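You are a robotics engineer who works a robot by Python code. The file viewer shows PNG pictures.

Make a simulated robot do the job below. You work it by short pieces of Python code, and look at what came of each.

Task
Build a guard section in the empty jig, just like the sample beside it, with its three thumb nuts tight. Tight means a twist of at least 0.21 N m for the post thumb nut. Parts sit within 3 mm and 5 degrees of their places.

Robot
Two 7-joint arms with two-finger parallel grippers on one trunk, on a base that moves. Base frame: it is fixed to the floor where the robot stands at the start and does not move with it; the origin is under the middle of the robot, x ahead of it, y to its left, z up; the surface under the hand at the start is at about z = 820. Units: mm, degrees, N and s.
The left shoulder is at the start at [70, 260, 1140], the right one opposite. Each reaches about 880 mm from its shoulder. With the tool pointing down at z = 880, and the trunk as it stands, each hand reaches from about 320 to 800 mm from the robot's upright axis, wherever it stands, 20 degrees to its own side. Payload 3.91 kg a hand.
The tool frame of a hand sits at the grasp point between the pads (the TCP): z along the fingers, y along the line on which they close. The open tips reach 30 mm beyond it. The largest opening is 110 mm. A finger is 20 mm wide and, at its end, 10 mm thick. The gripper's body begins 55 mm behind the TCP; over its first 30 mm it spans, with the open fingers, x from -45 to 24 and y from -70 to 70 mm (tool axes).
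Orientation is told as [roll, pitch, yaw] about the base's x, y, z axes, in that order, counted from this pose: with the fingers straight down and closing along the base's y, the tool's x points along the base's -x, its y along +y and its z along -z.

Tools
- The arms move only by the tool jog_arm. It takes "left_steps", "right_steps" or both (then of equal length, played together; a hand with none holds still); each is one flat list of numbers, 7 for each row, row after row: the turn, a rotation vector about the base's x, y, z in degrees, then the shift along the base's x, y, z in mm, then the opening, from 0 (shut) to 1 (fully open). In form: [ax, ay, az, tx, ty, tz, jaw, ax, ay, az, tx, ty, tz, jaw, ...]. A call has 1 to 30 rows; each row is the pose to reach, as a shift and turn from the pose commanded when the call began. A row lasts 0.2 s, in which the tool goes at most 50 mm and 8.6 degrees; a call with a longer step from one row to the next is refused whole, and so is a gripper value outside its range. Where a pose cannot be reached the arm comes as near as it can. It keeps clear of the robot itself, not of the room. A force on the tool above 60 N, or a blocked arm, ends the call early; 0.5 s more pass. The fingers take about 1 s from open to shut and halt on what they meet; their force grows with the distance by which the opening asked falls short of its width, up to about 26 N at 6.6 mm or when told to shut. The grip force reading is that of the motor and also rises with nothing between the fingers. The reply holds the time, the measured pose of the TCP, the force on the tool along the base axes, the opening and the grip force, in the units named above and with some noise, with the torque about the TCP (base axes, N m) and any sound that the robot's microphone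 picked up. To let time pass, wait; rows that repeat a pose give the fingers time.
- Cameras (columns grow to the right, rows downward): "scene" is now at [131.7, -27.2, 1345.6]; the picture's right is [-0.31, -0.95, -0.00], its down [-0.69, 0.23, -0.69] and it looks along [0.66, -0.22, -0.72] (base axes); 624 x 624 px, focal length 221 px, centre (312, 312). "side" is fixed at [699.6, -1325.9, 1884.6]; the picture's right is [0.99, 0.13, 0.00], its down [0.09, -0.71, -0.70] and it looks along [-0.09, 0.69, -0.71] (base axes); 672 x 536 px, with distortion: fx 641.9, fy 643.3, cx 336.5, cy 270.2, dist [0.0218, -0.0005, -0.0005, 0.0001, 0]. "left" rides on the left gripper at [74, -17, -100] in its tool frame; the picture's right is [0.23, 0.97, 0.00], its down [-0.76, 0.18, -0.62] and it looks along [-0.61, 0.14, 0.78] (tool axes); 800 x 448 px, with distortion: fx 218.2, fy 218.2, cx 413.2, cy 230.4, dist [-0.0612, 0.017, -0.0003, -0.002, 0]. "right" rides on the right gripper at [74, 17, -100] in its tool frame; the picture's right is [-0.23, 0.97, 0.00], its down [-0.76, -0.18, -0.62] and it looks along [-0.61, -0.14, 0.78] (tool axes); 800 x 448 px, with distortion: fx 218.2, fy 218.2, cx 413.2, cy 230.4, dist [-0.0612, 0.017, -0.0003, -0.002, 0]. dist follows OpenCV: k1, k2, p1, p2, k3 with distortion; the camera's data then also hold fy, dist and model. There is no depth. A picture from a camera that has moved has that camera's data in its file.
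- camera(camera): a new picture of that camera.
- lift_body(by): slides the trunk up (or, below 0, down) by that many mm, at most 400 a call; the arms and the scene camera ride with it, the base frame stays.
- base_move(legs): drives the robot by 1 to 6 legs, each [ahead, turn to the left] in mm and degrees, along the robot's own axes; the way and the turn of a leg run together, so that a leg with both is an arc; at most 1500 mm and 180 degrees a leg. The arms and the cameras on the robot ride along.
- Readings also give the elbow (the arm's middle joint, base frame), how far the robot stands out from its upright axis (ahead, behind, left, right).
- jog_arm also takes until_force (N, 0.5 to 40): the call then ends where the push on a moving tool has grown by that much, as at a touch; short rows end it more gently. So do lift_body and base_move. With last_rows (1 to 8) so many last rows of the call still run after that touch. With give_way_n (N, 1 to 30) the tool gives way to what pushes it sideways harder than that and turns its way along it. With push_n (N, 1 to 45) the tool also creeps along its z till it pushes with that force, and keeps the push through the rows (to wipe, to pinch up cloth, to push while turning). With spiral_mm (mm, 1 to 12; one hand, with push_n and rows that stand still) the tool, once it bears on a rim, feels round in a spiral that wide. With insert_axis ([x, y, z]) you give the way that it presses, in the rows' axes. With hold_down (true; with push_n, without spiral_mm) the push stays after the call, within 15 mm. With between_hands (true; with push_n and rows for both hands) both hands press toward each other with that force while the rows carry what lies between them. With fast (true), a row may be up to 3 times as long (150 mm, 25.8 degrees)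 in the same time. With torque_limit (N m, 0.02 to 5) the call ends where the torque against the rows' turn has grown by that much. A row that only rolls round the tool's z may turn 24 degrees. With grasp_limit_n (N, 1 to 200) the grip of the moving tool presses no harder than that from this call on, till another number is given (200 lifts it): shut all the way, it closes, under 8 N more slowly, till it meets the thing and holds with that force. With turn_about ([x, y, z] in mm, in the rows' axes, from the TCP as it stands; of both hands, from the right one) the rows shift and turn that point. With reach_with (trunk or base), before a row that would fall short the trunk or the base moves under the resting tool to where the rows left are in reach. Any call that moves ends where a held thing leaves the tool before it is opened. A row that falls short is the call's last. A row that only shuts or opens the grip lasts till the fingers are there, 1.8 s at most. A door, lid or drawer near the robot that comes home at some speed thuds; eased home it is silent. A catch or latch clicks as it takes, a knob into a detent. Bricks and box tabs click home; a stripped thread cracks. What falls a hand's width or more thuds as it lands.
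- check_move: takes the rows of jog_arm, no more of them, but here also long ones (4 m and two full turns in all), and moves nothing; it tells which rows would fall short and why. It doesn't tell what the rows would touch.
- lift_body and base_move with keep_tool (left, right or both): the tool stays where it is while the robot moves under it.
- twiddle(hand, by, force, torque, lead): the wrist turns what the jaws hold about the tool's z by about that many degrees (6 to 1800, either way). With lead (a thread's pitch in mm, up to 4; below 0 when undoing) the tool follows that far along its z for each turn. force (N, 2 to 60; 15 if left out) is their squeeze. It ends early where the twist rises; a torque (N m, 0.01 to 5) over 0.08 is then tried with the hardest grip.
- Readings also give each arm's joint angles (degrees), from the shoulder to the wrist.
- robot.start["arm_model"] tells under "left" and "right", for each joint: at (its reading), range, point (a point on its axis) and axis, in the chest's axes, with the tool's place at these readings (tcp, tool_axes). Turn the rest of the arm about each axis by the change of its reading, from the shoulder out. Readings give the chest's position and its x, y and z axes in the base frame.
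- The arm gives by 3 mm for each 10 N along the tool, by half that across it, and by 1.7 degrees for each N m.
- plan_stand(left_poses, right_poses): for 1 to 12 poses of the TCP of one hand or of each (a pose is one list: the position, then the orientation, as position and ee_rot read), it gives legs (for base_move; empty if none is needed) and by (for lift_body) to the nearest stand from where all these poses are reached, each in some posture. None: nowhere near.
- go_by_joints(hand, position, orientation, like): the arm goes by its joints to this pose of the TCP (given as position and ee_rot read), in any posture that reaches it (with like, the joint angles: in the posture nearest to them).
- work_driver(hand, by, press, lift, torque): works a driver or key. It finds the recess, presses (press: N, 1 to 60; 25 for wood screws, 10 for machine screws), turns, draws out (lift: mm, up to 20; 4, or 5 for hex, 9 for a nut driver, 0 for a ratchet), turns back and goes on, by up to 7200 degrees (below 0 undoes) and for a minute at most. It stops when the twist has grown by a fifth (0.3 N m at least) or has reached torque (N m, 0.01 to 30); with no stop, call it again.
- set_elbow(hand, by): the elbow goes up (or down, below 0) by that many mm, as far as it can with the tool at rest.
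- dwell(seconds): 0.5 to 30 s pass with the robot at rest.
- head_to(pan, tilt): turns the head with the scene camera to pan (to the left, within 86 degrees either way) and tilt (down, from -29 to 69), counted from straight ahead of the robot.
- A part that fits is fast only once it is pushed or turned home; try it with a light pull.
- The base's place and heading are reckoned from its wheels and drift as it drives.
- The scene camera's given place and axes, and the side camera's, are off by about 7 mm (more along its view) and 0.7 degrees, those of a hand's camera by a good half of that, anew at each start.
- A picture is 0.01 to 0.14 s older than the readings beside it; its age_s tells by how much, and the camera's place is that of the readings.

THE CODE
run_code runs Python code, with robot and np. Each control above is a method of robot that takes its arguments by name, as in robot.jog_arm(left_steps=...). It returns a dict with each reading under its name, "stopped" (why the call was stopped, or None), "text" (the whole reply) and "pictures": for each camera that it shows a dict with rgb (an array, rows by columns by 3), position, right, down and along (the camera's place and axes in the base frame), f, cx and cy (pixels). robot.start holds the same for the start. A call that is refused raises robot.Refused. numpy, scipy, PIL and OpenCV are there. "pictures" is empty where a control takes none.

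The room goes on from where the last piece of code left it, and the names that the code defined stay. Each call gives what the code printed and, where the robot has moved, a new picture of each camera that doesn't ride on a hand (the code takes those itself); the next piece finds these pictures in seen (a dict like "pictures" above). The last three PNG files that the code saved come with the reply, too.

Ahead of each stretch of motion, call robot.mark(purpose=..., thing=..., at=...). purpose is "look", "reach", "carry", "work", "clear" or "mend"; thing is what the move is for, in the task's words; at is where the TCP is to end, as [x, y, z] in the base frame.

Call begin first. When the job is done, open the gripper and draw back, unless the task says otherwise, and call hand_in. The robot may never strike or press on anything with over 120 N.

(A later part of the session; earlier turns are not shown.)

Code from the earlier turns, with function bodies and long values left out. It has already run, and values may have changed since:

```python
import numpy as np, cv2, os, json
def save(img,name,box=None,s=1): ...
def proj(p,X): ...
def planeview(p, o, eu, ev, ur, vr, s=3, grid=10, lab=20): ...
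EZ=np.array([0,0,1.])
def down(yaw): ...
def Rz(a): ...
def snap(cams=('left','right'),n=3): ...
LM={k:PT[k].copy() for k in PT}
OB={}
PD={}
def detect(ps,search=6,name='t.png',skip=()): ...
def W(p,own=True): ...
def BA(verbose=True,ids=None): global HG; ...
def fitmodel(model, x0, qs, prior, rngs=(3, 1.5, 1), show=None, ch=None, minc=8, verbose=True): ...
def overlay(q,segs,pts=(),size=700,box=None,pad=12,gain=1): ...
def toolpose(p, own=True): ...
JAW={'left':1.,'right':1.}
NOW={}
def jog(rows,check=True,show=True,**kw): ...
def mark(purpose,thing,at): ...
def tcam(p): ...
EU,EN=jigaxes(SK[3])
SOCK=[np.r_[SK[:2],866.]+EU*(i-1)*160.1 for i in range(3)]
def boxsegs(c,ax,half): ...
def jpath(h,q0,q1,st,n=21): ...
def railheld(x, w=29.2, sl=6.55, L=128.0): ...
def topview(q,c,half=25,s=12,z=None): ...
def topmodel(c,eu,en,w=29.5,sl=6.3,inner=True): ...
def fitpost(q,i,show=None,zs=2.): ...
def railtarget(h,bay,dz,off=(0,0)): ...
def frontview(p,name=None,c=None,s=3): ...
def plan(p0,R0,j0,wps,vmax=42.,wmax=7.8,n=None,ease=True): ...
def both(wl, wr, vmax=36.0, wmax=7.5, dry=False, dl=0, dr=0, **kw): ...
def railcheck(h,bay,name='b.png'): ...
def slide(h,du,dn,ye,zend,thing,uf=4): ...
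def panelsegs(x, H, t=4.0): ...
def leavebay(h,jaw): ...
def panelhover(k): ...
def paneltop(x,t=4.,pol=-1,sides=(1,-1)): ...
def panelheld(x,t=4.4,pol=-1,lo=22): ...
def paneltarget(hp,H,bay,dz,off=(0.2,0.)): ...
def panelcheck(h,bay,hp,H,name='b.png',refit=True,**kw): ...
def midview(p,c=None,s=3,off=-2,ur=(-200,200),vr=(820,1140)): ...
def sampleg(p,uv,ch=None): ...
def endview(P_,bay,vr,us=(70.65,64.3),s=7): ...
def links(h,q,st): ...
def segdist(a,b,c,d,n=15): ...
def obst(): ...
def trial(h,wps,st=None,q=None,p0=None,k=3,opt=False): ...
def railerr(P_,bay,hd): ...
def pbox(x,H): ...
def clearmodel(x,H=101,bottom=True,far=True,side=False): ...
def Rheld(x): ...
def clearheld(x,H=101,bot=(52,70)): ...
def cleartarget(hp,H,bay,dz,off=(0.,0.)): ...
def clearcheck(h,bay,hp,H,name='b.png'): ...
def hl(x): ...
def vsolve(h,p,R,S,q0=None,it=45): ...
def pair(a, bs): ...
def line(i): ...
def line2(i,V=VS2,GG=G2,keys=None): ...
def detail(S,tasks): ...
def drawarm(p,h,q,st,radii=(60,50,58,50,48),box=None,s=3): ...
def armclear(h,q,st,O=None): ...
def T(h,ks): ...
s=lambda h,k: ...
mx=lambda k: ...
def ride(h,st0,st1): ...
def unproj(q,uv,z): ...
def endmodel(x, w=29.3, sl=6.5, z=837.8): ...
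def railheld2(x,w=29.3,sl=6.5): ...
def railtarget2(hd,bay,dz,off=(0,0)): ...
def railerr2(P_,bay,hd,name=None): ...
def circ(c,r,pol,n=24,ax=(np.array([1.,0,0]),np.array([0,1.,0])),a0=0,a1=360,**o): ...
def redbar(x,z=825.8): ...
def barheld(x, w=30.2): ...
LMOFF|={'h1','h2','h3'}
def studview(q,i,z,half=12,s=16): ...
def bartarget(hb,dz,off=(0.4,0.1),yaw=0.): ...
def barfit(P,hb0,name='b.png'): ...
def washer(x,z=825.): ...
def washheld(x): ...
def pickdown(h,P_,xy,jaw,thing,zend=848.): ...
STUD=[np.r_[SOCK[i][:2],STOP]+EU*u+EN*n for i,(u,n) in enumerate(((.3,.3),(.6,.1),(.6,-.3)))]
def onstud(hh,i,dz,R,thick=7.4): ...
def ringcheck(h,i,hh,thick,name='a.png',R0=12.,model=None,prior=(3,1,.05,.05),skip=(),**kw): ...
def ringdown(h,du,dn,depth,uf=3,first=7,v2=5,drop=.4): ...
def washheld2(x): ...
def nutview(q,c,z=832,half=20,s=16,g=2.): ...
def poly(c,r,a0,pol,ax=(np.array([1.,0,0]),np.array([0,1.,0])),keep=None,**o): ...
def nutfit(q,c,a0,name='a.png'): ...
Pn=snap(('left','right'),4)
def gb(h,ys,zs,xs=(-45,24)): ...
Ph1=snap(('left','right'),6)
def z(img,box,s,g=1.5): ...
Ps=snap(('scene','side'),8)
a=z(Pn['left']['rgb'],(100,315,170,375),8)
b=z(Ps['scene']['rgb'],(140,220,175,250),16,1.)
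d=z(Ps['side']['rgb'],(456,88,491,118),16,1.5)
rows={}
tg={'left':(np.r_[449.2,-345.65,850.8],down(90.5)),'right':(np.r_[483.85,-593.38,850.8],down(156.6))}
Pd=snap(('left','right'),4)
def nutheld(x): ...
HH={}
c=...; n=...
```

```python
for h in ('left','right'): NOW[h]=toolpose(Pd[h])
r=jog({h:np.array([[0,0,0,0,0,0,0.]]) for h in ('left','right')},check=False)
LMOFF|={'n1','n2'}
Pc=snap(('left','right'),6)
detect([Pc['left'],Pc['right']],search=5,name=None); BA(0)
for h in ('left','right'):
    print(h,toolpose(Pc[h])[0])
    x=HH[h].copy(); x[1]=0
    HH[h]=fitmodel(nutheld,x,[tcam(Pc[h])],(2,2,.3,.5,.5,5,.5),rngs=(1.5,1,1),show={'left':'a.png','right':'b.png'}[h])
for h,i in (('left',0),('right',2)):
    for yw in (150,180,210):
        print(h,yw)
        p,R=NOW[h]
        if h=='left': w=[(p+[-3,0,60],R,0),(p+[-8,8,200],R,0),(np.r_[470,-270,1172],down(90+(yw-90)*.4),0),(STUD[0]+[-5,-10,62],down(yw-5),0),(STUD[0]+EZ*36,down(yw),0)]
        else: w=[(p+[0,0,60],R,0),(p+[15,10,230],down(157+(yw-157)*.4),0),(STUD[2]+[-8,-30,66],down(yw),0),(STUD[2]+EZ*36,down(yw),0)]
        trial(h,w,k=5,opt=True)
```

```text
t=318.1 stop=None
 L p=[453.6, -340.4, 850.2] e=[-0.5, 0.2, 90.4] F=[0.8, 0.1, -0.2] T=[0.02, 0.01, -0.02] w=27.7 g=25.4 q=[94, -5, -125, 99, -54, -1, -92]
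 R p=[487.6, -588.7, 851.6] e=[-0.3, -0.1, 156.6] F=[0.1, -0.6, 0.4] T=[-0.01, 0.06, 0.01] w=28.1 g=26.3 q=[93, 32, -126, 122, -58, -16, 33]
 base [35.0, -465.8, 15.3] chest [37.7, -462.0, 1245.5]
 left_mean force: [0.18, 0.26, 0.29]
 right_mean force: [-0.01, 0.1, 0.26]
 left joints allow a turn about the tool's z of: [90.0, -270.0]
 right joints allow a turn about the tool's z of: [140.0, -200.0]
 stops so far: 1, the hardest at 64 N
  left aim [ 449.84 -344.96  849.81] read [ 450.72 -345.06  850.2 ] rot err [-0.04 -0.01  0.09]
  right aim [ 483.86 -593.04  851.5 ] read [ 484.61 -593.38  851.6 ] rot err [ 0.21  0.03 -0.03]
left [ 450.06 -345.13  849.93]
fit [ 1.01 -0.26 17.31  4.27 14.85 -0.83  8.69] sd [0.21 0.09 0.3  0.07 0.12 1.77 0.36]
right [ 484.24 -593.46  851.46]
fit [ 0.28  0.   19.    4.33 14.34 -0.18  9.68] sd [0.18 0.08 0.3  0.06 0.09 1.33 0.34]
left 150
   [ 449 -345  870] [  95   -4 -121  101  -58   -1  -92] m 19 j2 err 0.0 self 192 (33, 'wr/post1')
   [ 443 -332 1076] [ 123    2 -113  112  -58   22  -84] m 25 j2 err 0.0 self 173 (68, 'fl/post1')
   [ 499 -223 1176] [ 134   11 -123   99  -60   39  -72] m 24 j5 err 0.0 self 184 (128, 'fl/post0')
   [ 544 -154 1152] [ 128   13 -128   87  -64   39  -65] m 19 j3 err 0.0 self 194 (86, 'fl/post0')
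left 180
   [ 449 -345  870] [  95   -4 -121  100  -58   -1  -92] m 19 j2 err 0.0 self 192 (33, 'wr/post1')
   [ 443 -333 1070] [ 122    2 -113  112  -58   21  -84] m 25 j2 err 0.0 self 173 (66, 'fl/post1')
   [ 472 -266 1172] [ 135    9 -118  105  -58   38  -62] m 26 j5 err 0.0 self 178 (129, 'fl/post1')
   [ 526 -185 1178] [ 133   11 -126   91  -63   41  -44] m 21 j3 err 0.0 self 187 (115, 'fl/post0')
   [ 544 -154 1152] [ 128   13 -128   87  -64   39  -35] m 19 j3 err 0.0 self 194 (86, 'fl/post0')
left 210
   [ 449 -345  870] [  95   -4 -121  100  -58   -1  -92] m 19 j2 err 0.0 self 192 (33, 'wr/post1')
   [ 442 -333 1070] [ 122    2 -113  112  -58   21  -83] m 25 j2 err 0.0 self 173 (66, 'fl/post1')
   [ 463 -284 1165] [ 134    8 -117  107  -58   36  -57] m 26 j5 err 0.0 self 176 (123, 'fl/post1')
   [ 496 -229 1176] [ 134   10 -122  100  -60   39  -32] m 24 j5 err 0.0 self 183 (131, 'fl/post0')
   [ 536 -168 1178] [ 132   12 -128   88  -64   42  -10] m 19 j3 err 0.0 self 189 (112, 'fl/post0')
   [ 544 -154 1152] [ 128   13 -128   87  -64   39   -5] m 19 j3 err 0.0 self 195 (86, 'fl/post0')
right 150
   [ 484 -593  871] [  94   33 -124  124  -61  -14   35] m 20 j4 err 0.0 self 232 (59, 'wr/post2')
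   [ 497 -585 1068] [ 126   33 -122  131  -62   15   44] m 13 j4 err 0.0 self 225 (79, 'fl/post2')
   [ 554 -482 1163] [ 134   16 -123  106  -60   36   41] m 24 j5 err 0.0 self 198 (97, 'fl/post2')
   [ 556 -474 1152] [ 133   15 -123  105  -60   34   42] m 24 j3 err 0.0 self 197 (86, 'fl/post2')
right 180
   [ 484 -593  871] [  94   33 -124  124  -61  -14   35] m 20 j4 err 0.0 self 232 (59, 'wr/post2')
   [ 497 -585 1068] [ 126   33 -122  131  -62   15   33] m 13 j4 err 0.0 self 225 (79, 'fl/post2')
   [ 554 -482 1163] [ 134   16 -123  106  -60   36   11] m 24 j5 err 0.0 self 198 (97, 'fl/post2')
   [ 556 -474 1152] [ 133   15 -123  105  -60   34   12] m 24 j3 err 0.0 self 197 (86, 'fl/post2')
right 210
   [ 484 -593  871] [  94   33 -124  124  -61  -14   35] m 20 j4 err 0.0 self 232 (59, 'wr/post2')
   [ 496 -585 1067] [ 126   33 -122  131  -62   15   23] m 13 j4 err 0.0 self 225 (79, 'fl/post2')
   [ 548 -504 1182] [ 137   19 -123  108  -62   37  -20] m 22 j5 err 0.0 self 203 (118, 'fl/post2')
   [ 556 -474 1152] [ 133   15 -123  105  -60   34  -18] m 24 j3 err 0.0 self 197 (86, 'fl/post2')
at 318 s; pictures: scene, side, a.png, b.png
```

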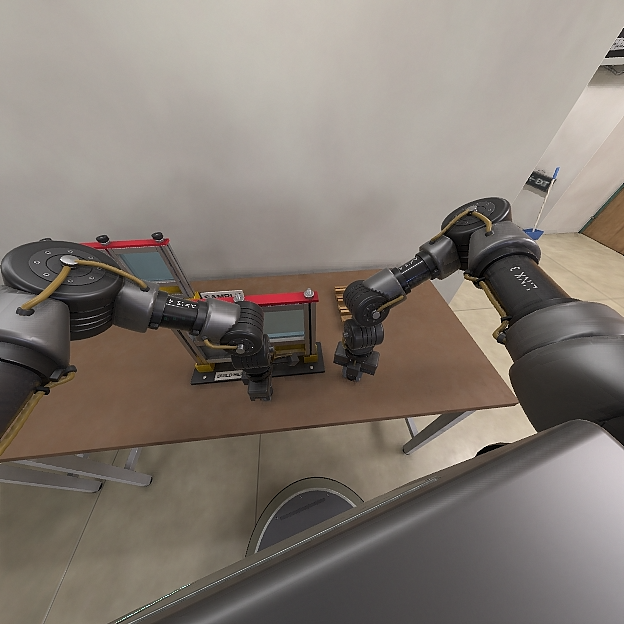

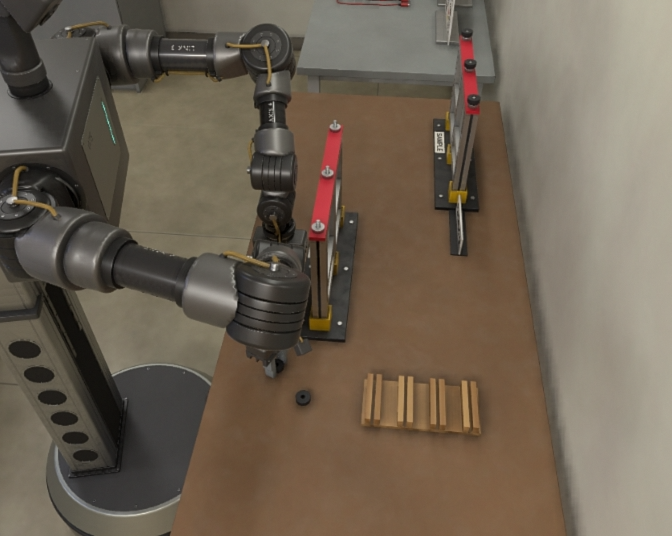

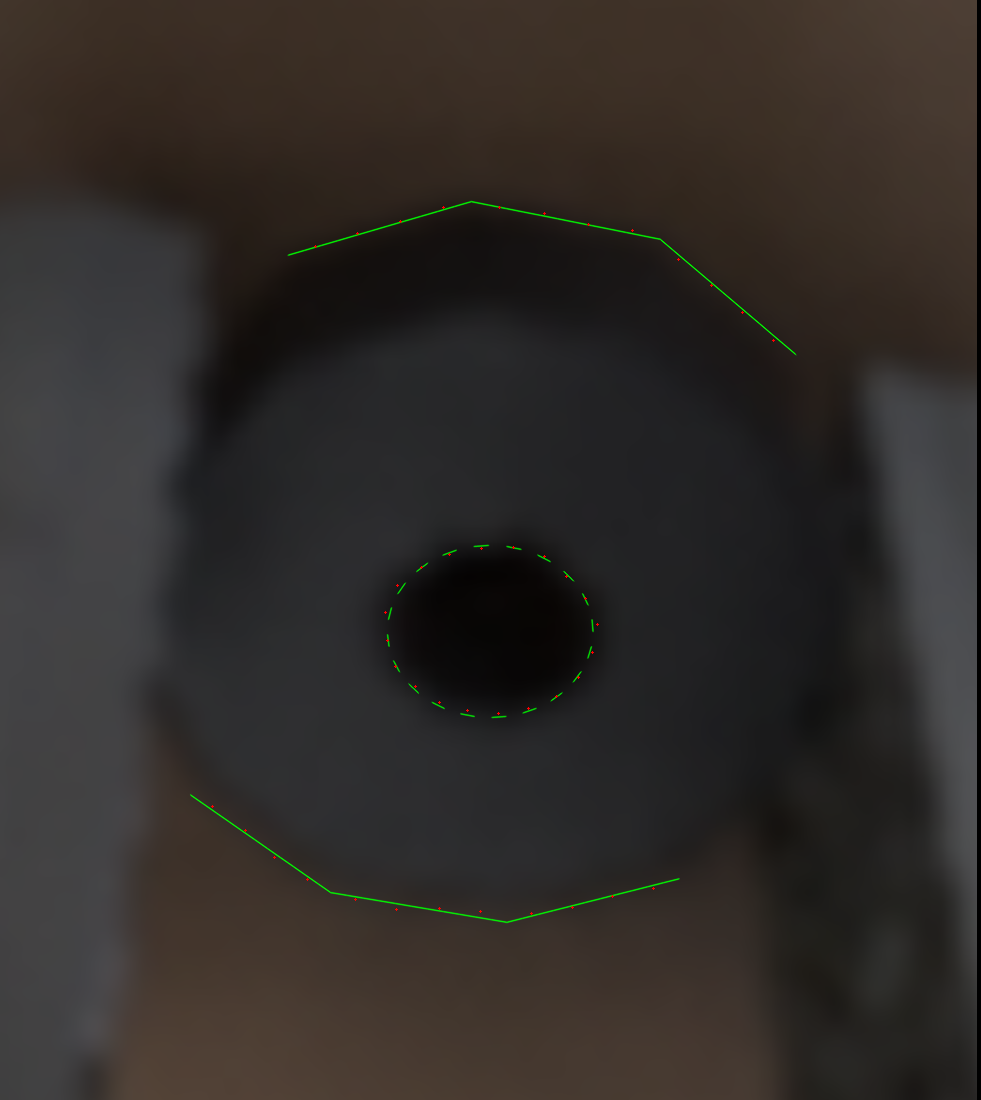

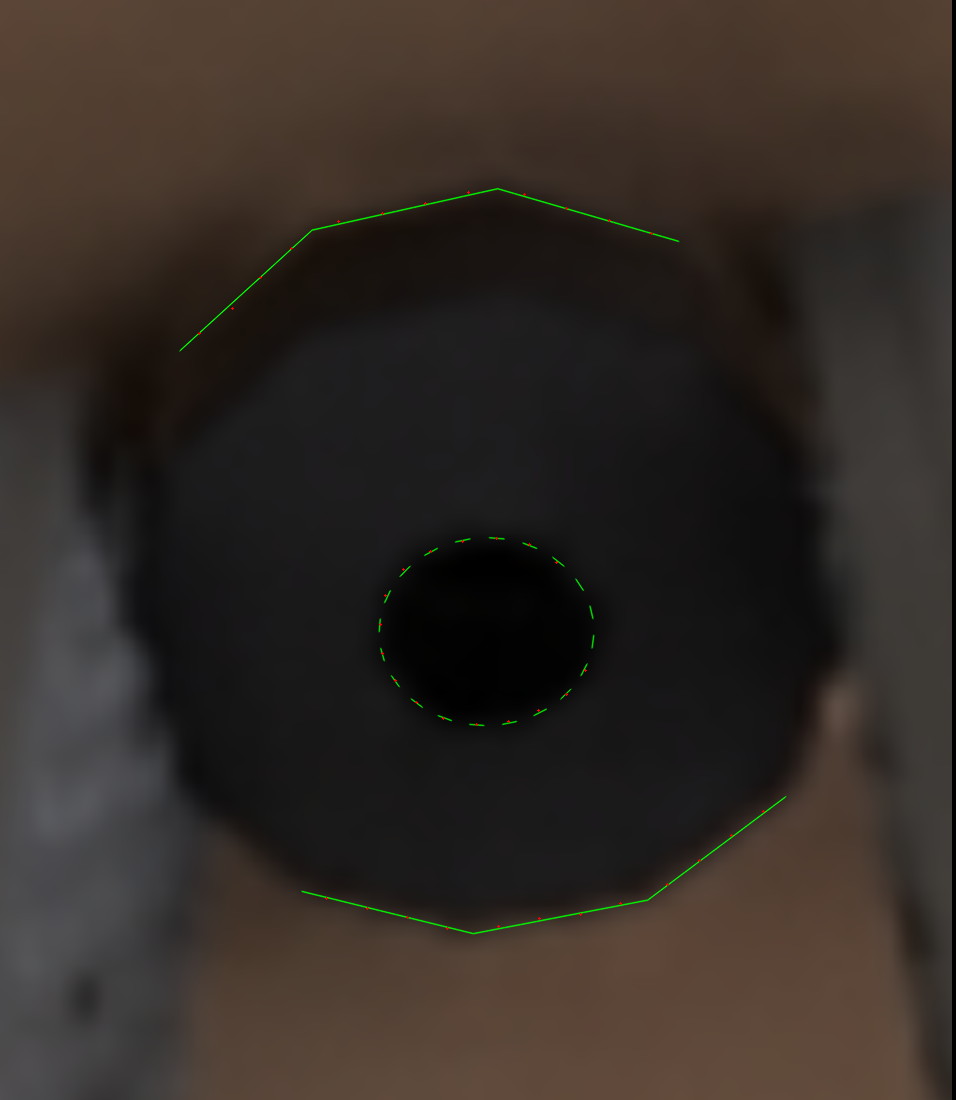

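```python
for h in ('left','right'): NOW[h]=toolpose(Pc[h])
NT=14.5
pl,Rl=NOW['left']; pr,Rr=NOW['right']
el=onstud(HH['left'],0,39,down(212),NT); er=onstud(HH['right'],2,39,down(212),NT); print(el,er)
wl=[(pl+[-1,0,25],Rl,0,22),(pl+[-6,2,110],Rl,0),(pl+[-9,12,215],down(93),0),(np.r_[468,-272,1180],down(140),0),(el+[-14,-24,6],down(198),0),(el,down(212),0,18)]
wr=[(pr+[0,0,25],Rr,0,22),(pr+[18,2,110],down(163),0),(np.r_[535,-570,1085],down(182),0),(er+[-2,-36,0],down(204),0),(er,down(212),0,18)]
trial('left',wl,k=3,opt=True); trial('right',wr,k=3,opt=True)
o=both(wl,wr,vmax=42,wmax=7.8,dry=True)
print(np.c_[np.round(pl+o['left'][:,3:6]),np.round(o['left'][:,2]),np.round(pr+o['right'][:,3:6]),np.round(o['right'][:,2])])
```

```text
[ 543.08 -154.74 1186.81] [ 555.53 -474.41 1188.5 ]
   [ 450 -345  861] [  93   -4 -121   99  -58   -2  -93] m 19 j2 err 0.0 self 192 (32, 'wr/post1')
   [ 444 -343  958] [ 106   -2 -116  108  -60    7  -87] m 21 j2 err 0.0 self 188 (48, 'wr/post1')
   [ 442 -329 1082] [ 123    3 -113  112  -58   23  -81] m 26 j2 err 0.0 self 173 (73, 'fl/post1')
   [ 454 -300 1153] [ 133    6 -115  109  -58   34  -64] m 26 j5 err 0.0 self 174 (116, 'fl/post1')
   [ 469 -270 1181] [ 136    8 -118  105  -58   39  -48] m 26 j5 err 0.0 self 177 (137, 'fl/post1')
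   [ 492 -234 1188] [ 136   10 -122  100  -60   41  -33] m 24 j5 err 0.0 self 181 (145, 'fl/post0')
   [ 518 -196 1192] [ 135   11 -126   93  -63   43  -19] m 21 j3 err 0.0 self 185 (132, 'fl/post0')
   [ 540 -159 1188] [ 133   11 -129   86  -65   43   -6] m 18 j3 err 0.0 self 188 (122, 'fl/post0')
   [ 543 -155 1187] [ 132   12 -129   85  -65   43   -5] m 18 j3 err 0.0 self 188 (120, 'fl/post0')
   [ 484 -593  862] [  93   33 -124  123  -61  -15   34] m 21 j4 err 0.0 self 232 (58, 'wr/post2')
   [ 501 -592  954] [ 108   34 -123  127  -63   -2   32] m 17 j4 err 0.0 self 235 (65, 'wr/post2')
   [ 532 -574 1072] [ 125   31 -123  123  -63   18   12] m 21 j5 err 0.0 self 240 (61, 'fl/post2')
   [ 550 -531 1176] [ 137   23 -124  111  -63   36  -10] m 21 j5 err 0.0 self 213 (119, 'fl/post2')
   [ 555 -481 1188] [ 137   16 -124  104  -61   39  -21] m 23 j5 err 0.0 self 194 (122, 'fl/post2')
   [ 556 -474 1188] [ 137   15 -124  103  -61   40  -22] m 23 j5 err 0.0 self 192 (122, 'fl/post2')
{'left': 23, 'right': 14}
every row is in reach
[[ 450. -345.  861.    0.  484. -593.  858.    0.]
 [ 449. -345.  884.    0.  484. -593.  870.    0.]
 [ 447. -345.  917.    0.  484. -593.  883.    0.]
 [ 444. -343.  958.    0.  487. -593.  900.    1.]
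 [ 443. -341. 1000.    0.  491. -593.  920.    2.]
 [ 441. -337. 1041.    2.  497. -592.  943.    4.]
 [ 442. -329. 1082.    5.  503. -591.  966.    7.]
 [ 445. -318. 1116.   12.  509. -589.  989.   10.]
 [ 449. -309. 1137.   20.  516. -586. 1012.   13.]
 [ 454. -300. 1153.   28.  522. -582. 1035.   16.]
 [ 458. -290. 1166.   35.  528. -577. 1057.   20.]
 [ 463. -281. 1175.   43.  534. -571. 1080.   24.]
 [ 469. -270. 1181.   51.  538. -565. 1102.   28.]
 [ 476. -259. 1184.   59.  542. -557. 1125.   32.]
 [ 483. -247. 1186.   67.  545. -548. 1146.   35.]
 [ 492. -234. 1188.   74.  548. -539. 1164.   39.]
 [ 500. -222. 1190.   82.  551. -528. 1178.   42.]
 [ 509. -209. 1192.   90.  553. -517. 1187.   45.]
 [ 518. -196. 1192.   98.  554. -506. 1188.   49.]
 [ 527. -183. 1193.  105.  555. -496. 1188.   51.]
 [ 535. -170. 1192.  113.  555. -486. 1188.   53.]
 [ 540. -159. 1188.  119.  555. -478. 1188.   55.]
 [ 543. -155. 1187.  122.  556. -474. 1188.   55.]]
at 318 s; pictures: scene, side
```

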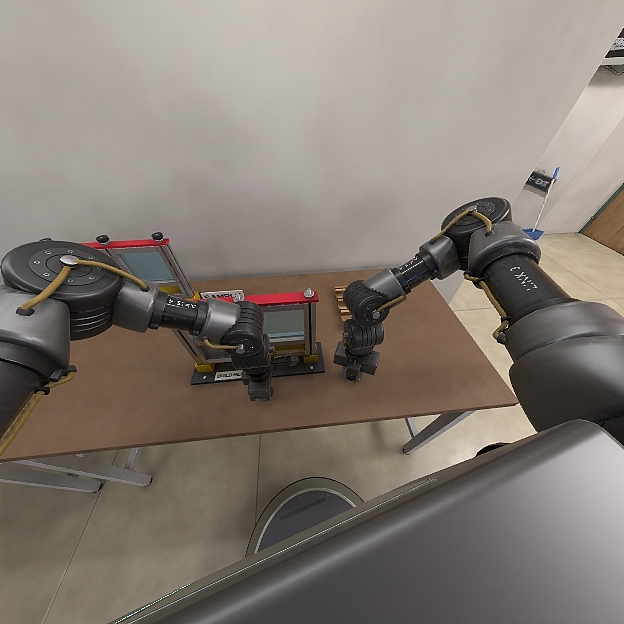

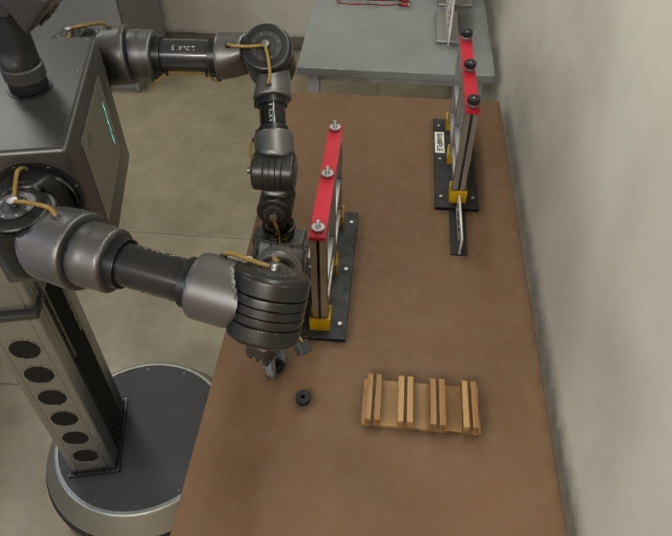

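```python
mark('carry','thumb nuts',er-EZ*40)
r=jog(o)
Pk=snap(('left','right'),8)
detect([Pk['left'],Pk['right']],search=5,name=None); BA(0)
def nutsegs(P_,h,i):
    q=W(P_); p,R=toolpose(P_); t=np.linspace(0,2*np.pi,25)
    cs=lambda c,r:[(c+r*np.array([np.cos(a),np.sin(a),0]),c+r*np.array([np.cos(b),np.sin(b),0])) for a,b in zip(t[:-1],t[1:])]
    c=p+R@HH[h][:3]
    sg=cs(STUD[i],3.2)+cs(STUD[i]-EZ*15,12)+cs(c,4.3)+boxsegs(np.r_[SOCK[1][:2],1090]+EU*.9+EN*.5,np.array([Rz(-.3)@EU,Rz(-.3)@EN,EZ]),(180,15,4))
    u=proj(q,c); box=(int(u[0]-50),int(u[1]-75),int(u[0]+50),int(u[1]+30))
    return np.hstack([overlay(q,sg,size=700,box=box,gain=1.4),overlay(q,[],size=700,box=box,gain=1.4)])
for h,i,nm in (('left',0,'a.png'),('right',2,'b.png')):
    print(h,list(OB[Pk[h]['id']]),PD.get(Pk[h]['id']),toolpose(Pk[h])[0])
    HH[h]=fitmodel(nutheld,HH[h],[tcam(Pk[h])],(2,2,.2,.5,.5,5,.5),rngs=(1.5,1,1))
    save(nutsegs(Pk[h],h,i),nm)
```

```text
t=323.2 stop=None
 L p=[545.8, -150.2, 1188.5] e=[0.1, 0.0, -147.5] F=[-0.4, 0.7, 0.0] T=[0.02, -0.03, 0.01] w=27.7 g=26.3 q=[130, 13, -124, 83, -72, 41, -7]
 R p=[558.0, -469.7, 1189.3] e=[0.2, 0.3, -148.1] F=[-0.6, 0.1, -0.7] T=[0.01, 0.01, 0.01] w=28.1 g=26.3 q=[133, 17, -117, 102, -68, 37, -24]
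 base [35.0, -465.8, 15.3] chest [37.7, -462.4, 1245.8]
 left joints allow a turn about the tool's z of: [180.0, -180.0]
 right joints allow a turn about the tool's z of: [200.0, -160.0]
 stops so far: 1, the hardest at 64 N
  left aim [ 543.08 -154.74 1186.81] read [ 542.96 -154.98 1188.5 ] rot err [-0.08 -0.05  0.48]
  right aim [ 555.53 -474.41 1188.5 ] read [ 555.03 -474.48 1189.3 ] rot err [-0.01 -0.36 -0.12]
left ['j1f', 'j1n', 'j2f', 'j3f'] [ 0.04 -0.01  0.01  0.05 -0.35  0.13] [ 542.73 -154.75 1188.02]
fit [ 1.03 -0.21 17.32  4.26 14.25  0.22  9.76] sd [0.15 0.1  0.2  0.07 0.12 1.51 0.42]
right ['j1f', 'j2f', 'j3f', 'n3'] [-0.   -0.03  0.05 -0.11 -0.22  0.28] [ 554.91 -474.29 1188.8 ]
fit [-0.02 -0.11 19.    3.99 14.   -0.15 11.38] sd [0.18 0.11 0.2  0.12 0.14 1.49 0.71]
at 323 s; pictures: scene, side, a.png, b.png
```

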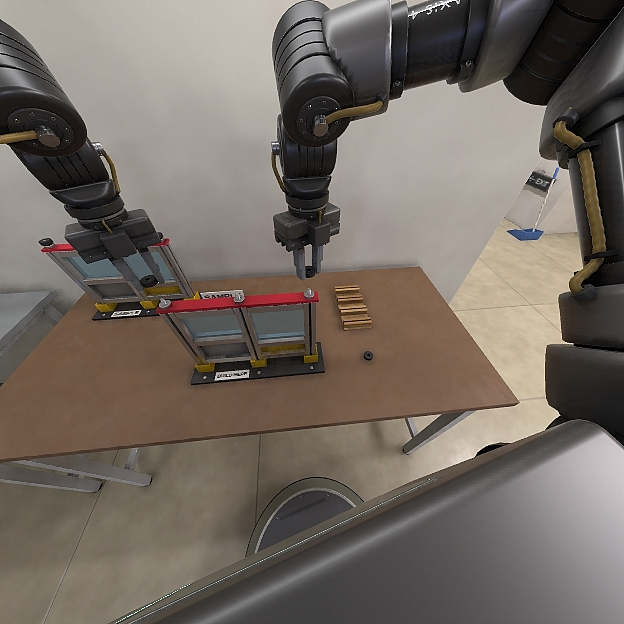

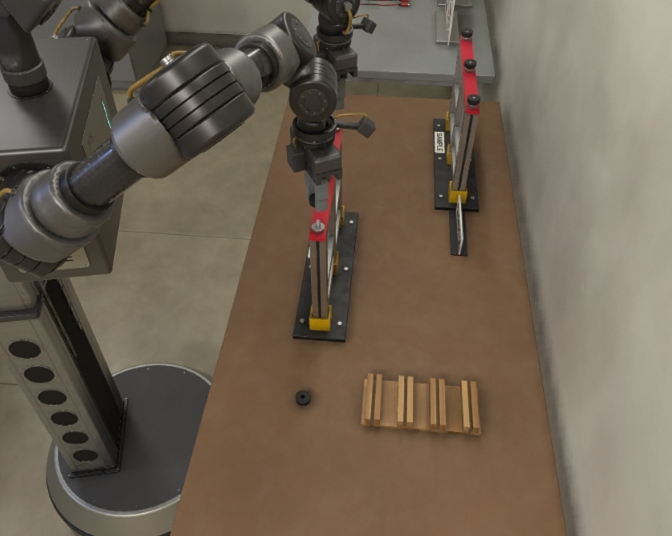

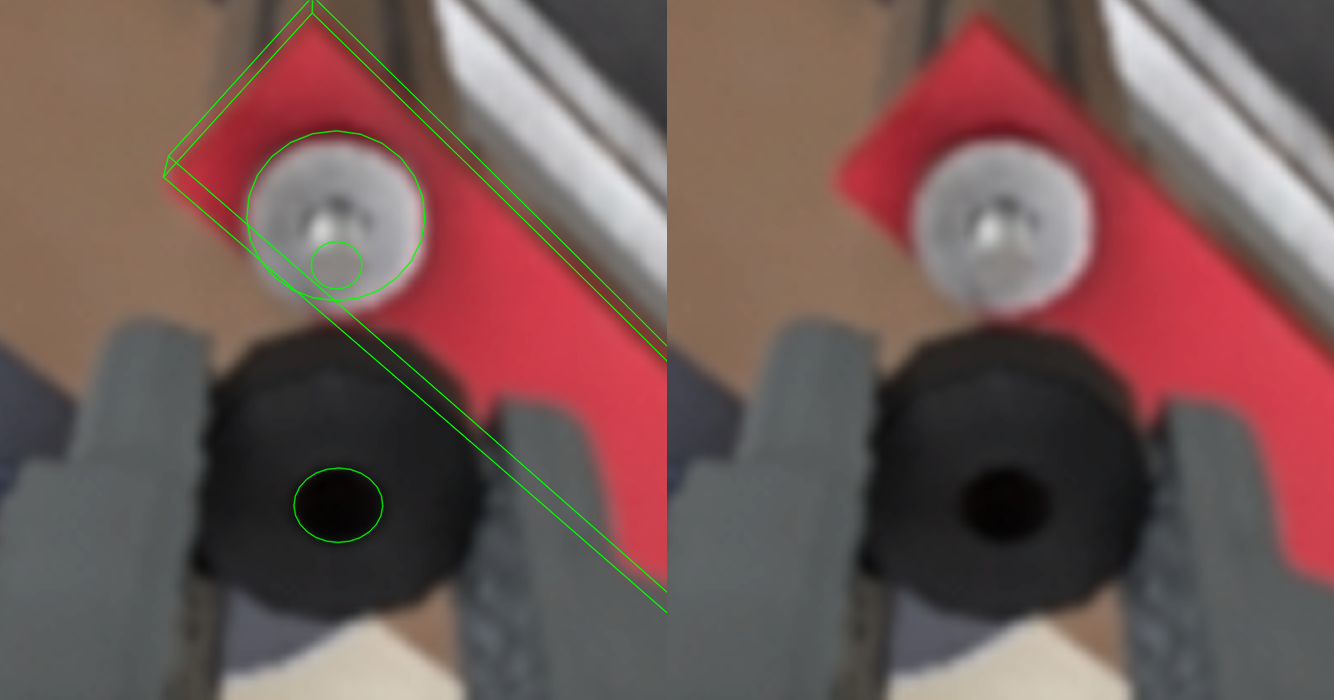

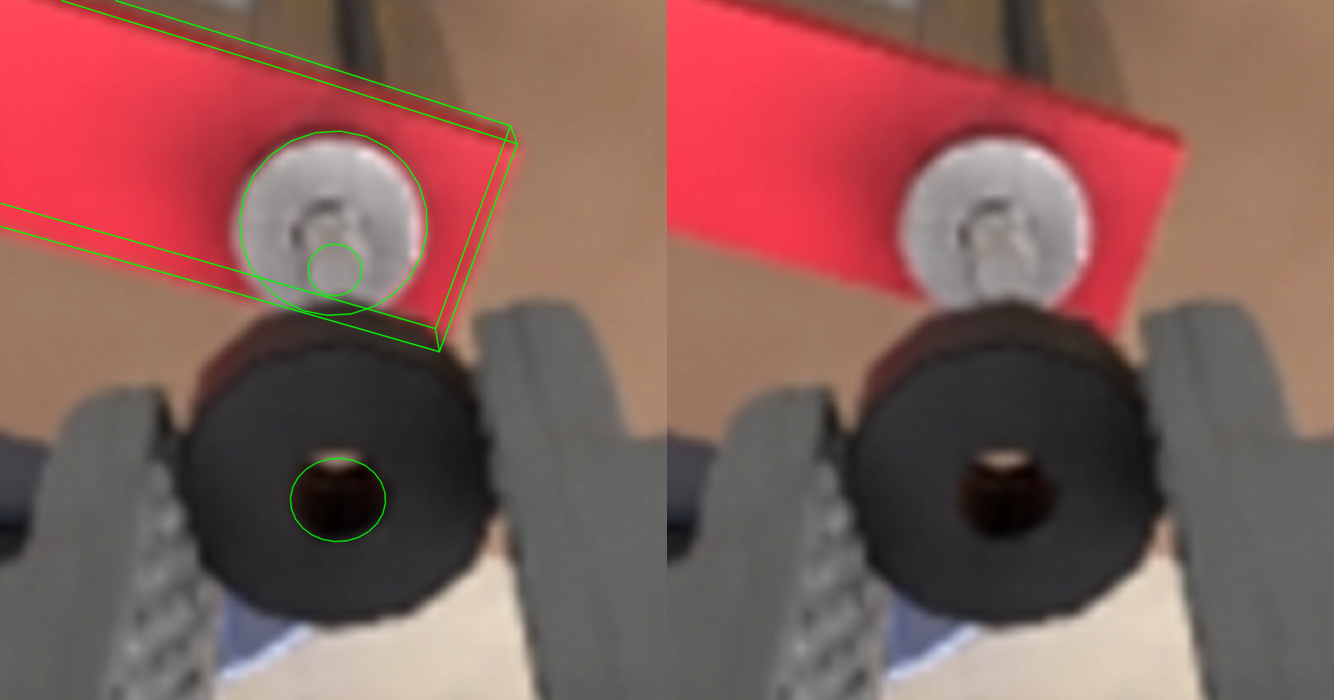

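```python
ims=[]
for h,i in (('left',0),('right',2)):
    q=W(Pk[h])
    a=planeview(q,STUD[i],EU,EN,(-12,12),(-12,12),24,grid=2,lab=4).astype(float); a=np.clip((a-np.percentile(a,15))*3,0,255).astype(np.uint8)
    cv2.circle(a,(a.shape[1]//2,a.shape[0]//2),int(3.2*24),(255,0,0),1)
    b=planeview(q,STUD[i]-EZ*14.6,EU,EN,(-16,16),(-16,16),18,grid=2,lab=4).copy(); cv2.circle(b,(b.shape[1]//2,b.shape[0]//2),int(12*18),(0,0,255),1); cv2.circle(b,(b.shape[1]//2,b.shape[0]//2),int(4.3*18),(0,0,255),1)
    ims.append(np.hstack([a[:576,:576],b[:576,:576]]))
    v=q['position']-STUD[i]; print(h,'camera from stud EU,EN,z',v@EU,v@EN,v[2])
    p,R=toolpose(Pk[h]); c=p+R@np.r_[HH[h][:2],HH[h][2]+NT]; d=c-STUD[i]; print(' foot vs stud',d@EU,d@EN,d[2],'tilt',np.degrees(R[:2,2]))
save(np.vstack(ims),'a.png')
```

```text
left camera from stud EU,EN,z -53.81284539370596 55.94649123722801 172.62761616132093
 foot vs stud 0.09224686629597363 -0.23995049625789916 40.206590224311185 tilt [ 0.14 -0.12]
right camera from stud EU,EN,z -20.732681718539066 61.73341885907059 168.9562618964785
 foot vs stud -0.10415299105956516 -0.7551272022763313 39.30233286292082 tilt [0.29 0.03]
at 323 s; pictures: a.png
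```

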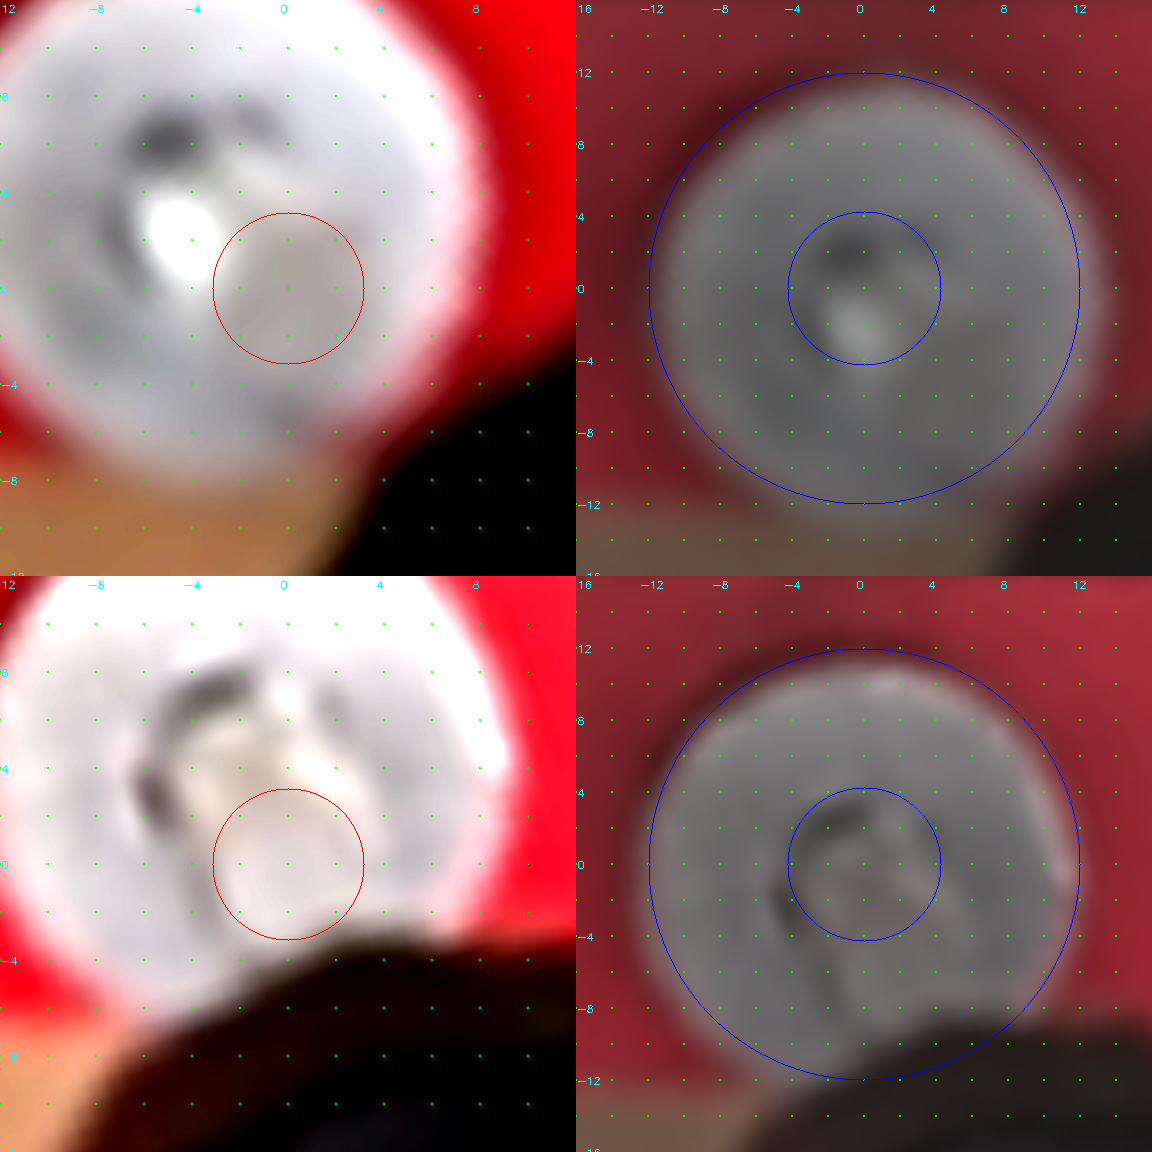

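```python
STUD0=[s.copy() for s in STUD]
STUD[0]=STUD0[0]+EU*.6-EN*.7; STUD[2]=STUD0[2]-EN*.7; STUD[1]=STUD0[1]-EN*.8
HH['left']=np.array([.9,-.2,17.5,4.27,14.4,0,9.8]); HH['right']=np.array([.28,0,19,4.3,14.35,0,9.8])
for h in ('left','right'): NOW[h]=toolpose(Pk[h])
R0=down(212)
el=onstud(HH['left'],0,4,R0,NT); er=onstud(HH['right'],2,4,R0,NT)
r=both([(el,R0,0,9)],[(er,R0,0,9)],vmax=9)
Pk2=snap(('left','right'),8)
detect([Pk2['left'],Pk2['right']],search=5,name=None); BA(0)
def nutcheck(P_,h,i):
    q=W(P_); p,R=toolpose(P_); c=p+R@np.r_[HH[h][:2],HH[h][2]+NT]; d=c-STUD[i]
    print(h,list(OB[P_['id']]),PD.get(P_['id']),p,'foot vs stud %.2f %.2f %.2f'%(d@EU,d@EN,d[2]),'tilt',np.degrees(R[:2,2]))
    b=np.clip(planeview(q,STUD[i]-EZ*14.6,EU,EN,(-24,24),(-24,24),13,grid=2,lab=4)*1.3,0,255).astype(np.uint8); cv2.circle(b,(b.shape[1]//2,b.shape[0]//2),int(12*13),(0,0,255),1)
    c=p+R@HH[h][:3]
    a=np.clip(planeview(q,np.r_[STUD[i][:2],c[2]],EU,EN,(-24,24),(-24,24),13,grid=2,lab=4)*2.5,0,255).astype(np.uint8); cv2.circle(a,(a.shape[1]//2,a.shape[0]//2),int(4.3*13),(255,0,0),1)
    return np.hstack([a,b])
save(np.vstack([nutcheck(Pk2['left'],'left',0),nutcheck(Pk2['right'],'right',2)]),'a.png')
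```

```text
{'left': 5, 'right': 5}
t=324.6 stop=None
 L p=[545.6, -149.5, 1151.9] e=[0.3, -0.1, -148.2] F=[0.1, -0.5, -0.7] T=[-0.01, 0.03, 0.04] w=27.7 g=26.5 q=[126, 14, -123, 86, -70, 36, -5]
 R p=[558.5, -466.7, 1154.1] e=[0.2, -0.5, -148.1] F=[0.5, 0.1, -0.4] T=[-0.01, -0.01, -0.02] w=28.1 g=26.3 q=[130, 16, -117, 104, -67, 34, -22]
 base [35.0, -465.8, 15.3] chest [37.9, -461.6, 1245.8]
 left joints allow a turn about the tool's z of: [180.0, -180.0]
 right joints allow a turn about the tool's z of: [190.0, -160.0]
 stops so far: 1, the hardest at 64 N
  left aim [ 542.47 -155.26 1152.  ] read [ 542.82 -154.27 1151.9 ] rot err [-0.31 -0.07 -0.24]
  right aim [ 554.83 -474.44 1153.5 ] read [ 555.52 -471.47 1154.1 ] rot err [-0.43  0.32 -0.13]
left ['j1f', 'j1n', 'j2f', 'j3f'] [ 0.05  0.03 -0.09  0.07 -0.3   0.14] [ 542.7  -154.57 1151.38] foot vs stud -0.55 0.29 3.38 tilt [ 0.07 -0.22]
right ['j2f', 'j3f', 'n3'] [ 0.03  0.    0.04  0.25 -0.08 -0.12] [ 555.59 -471.91 1154.29] foot vs stud -2.24 0.68 4.79 tilt [-0.28 -0.44]
at 325 s; pictures: scene, side, a.png
```

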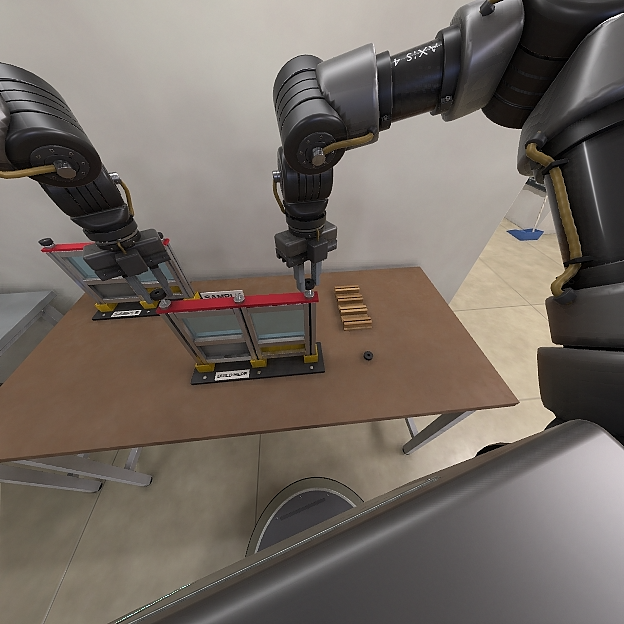

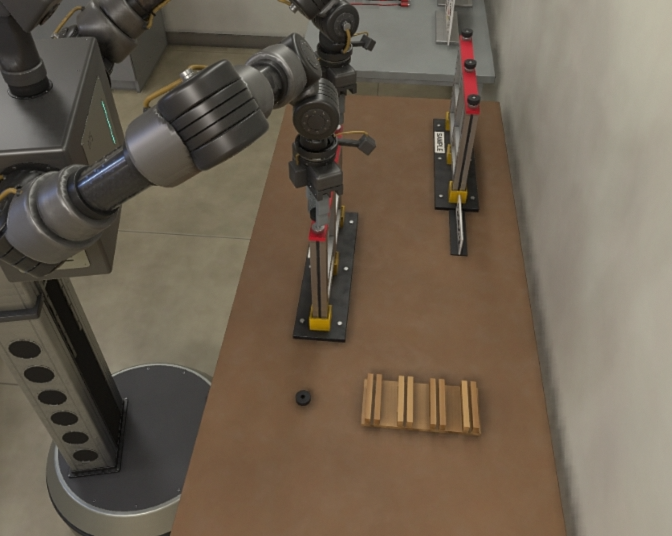

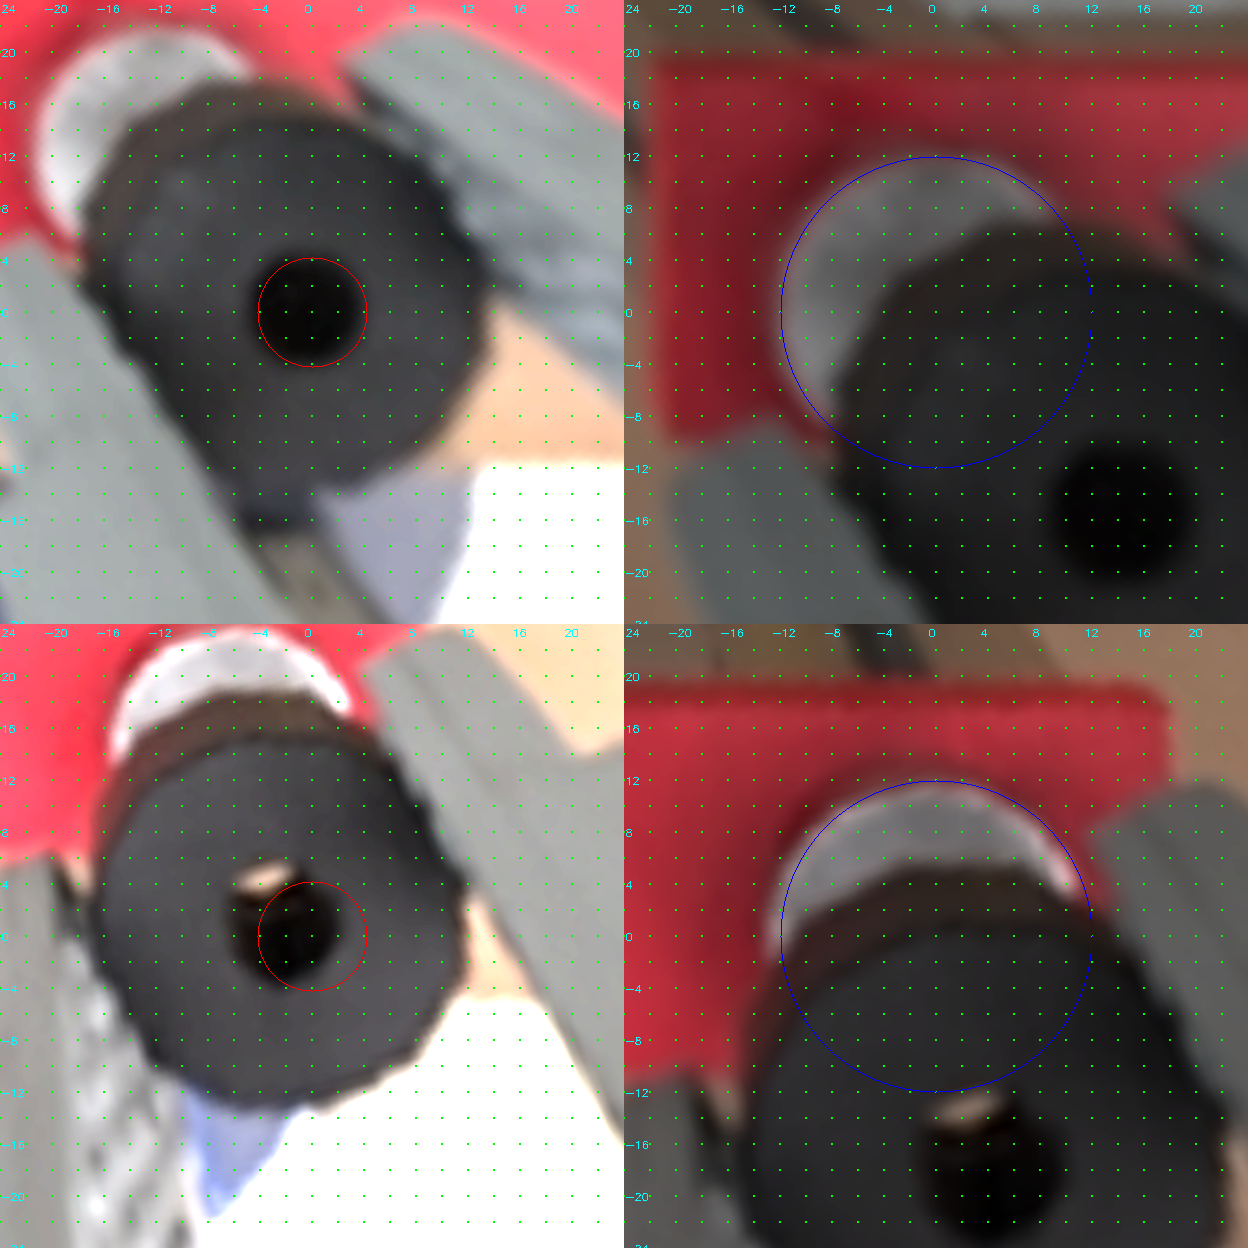

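```python
for h in ('left','right'): NOW[h]=toolpose(Pk2[h])
n=14
dl=EU*.4-EN*.2; dr=EU*1.9-EN*.6
L=np.array([np.r_[0,0,0,dl-EZ*(1.+1.2*k),0] for k in range(n)])
Rr=np.array([np.r_[0,0,0,dr*min(1,(k+1)/2)-EZ*min(2.,k+1.),0] for k in range(n)])
mark('carry','left thumb nut',NOW['left'][0]-EZ*5)
r=jog({'left':L,'right':Rr},until_force=3)
Pk3=snap(('left','right'),8)
detect([Pk3['left'],Pk3['right']],search=5,name=None); BA(0)
save(np.vstack([nutcheck(Pk3['left'],'left',0),nutcheck(Pk3['right'],'right',2)]),'a.png')
```

```text
t=327.7 stop=stopped in row 13 (left hand): the force on the tool changed by as much as was asked; the commanded pose now lies on the row's line, as far along as the tool got
 L p=[545.7, -150.3, 1138.5] e=[0.1, -0.1, -148.3] F=[-0.4, 1.2, 0.4] T=[0.02, 0.0, -0.06] w=27.0 g=26.1 q=[125, 15, -122, 87, -69, 34, -4]
 R p=[557.8, -470.5, 1152.0] e=[0.2, -0.4, -148.1] F=[-0.4, 0.0, 0.4] T=[-0.01, -0.02, 0.0] w=28.1 g=26.0 q=[129, 17, -117, 104, -67, 33, -22]
 base [35.0, -465.8, 15.3] chest [37.7, -461.8, 1245.7]
 left joints allow a turn about the tool's z of: [180.0, -180.0]
 right joints allow a turn about the tool's z of: [190.0, -160.0]
 stops so far: 1, the hardest at 64 N
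 stopped in row 13 (left hand): the force on the tool changed by as much as was asked; the commanded pose now lies on the row's line, as far along as the tool got
  left aim [ 542.52 -154.98 1134.78] read [ 542.96 -155.09 1138.5 ] rot err [ 0.08  0.1  -0.11]
  right aim [ 555.06 -473.83 1152.29] read [ 554.88 -475.3  1152.  ] rot err [ 0.06 -0.05  0.03]
left ['j1f', 'j1n', 'j2f', 'j3f'] [ 0.    0.   -0.01 -0.   -0.14  0.2 ] [ 542.83 -155.26 1138.09] foot vs stud 0.10 0.37 -9.91 tilt [ 0.01 -0.15]
right ['j2f', 'j3f', 'n3'] [ 0.03 -0.02  0.04  0.18 -0.04 -0.2 ] [ 555.14 -475.22 1152.51] foot vs stud 1.00 0.13 3.00 tilt [-0.23 -0.36]
at 328 s; pictures: scene, side, a.png
```

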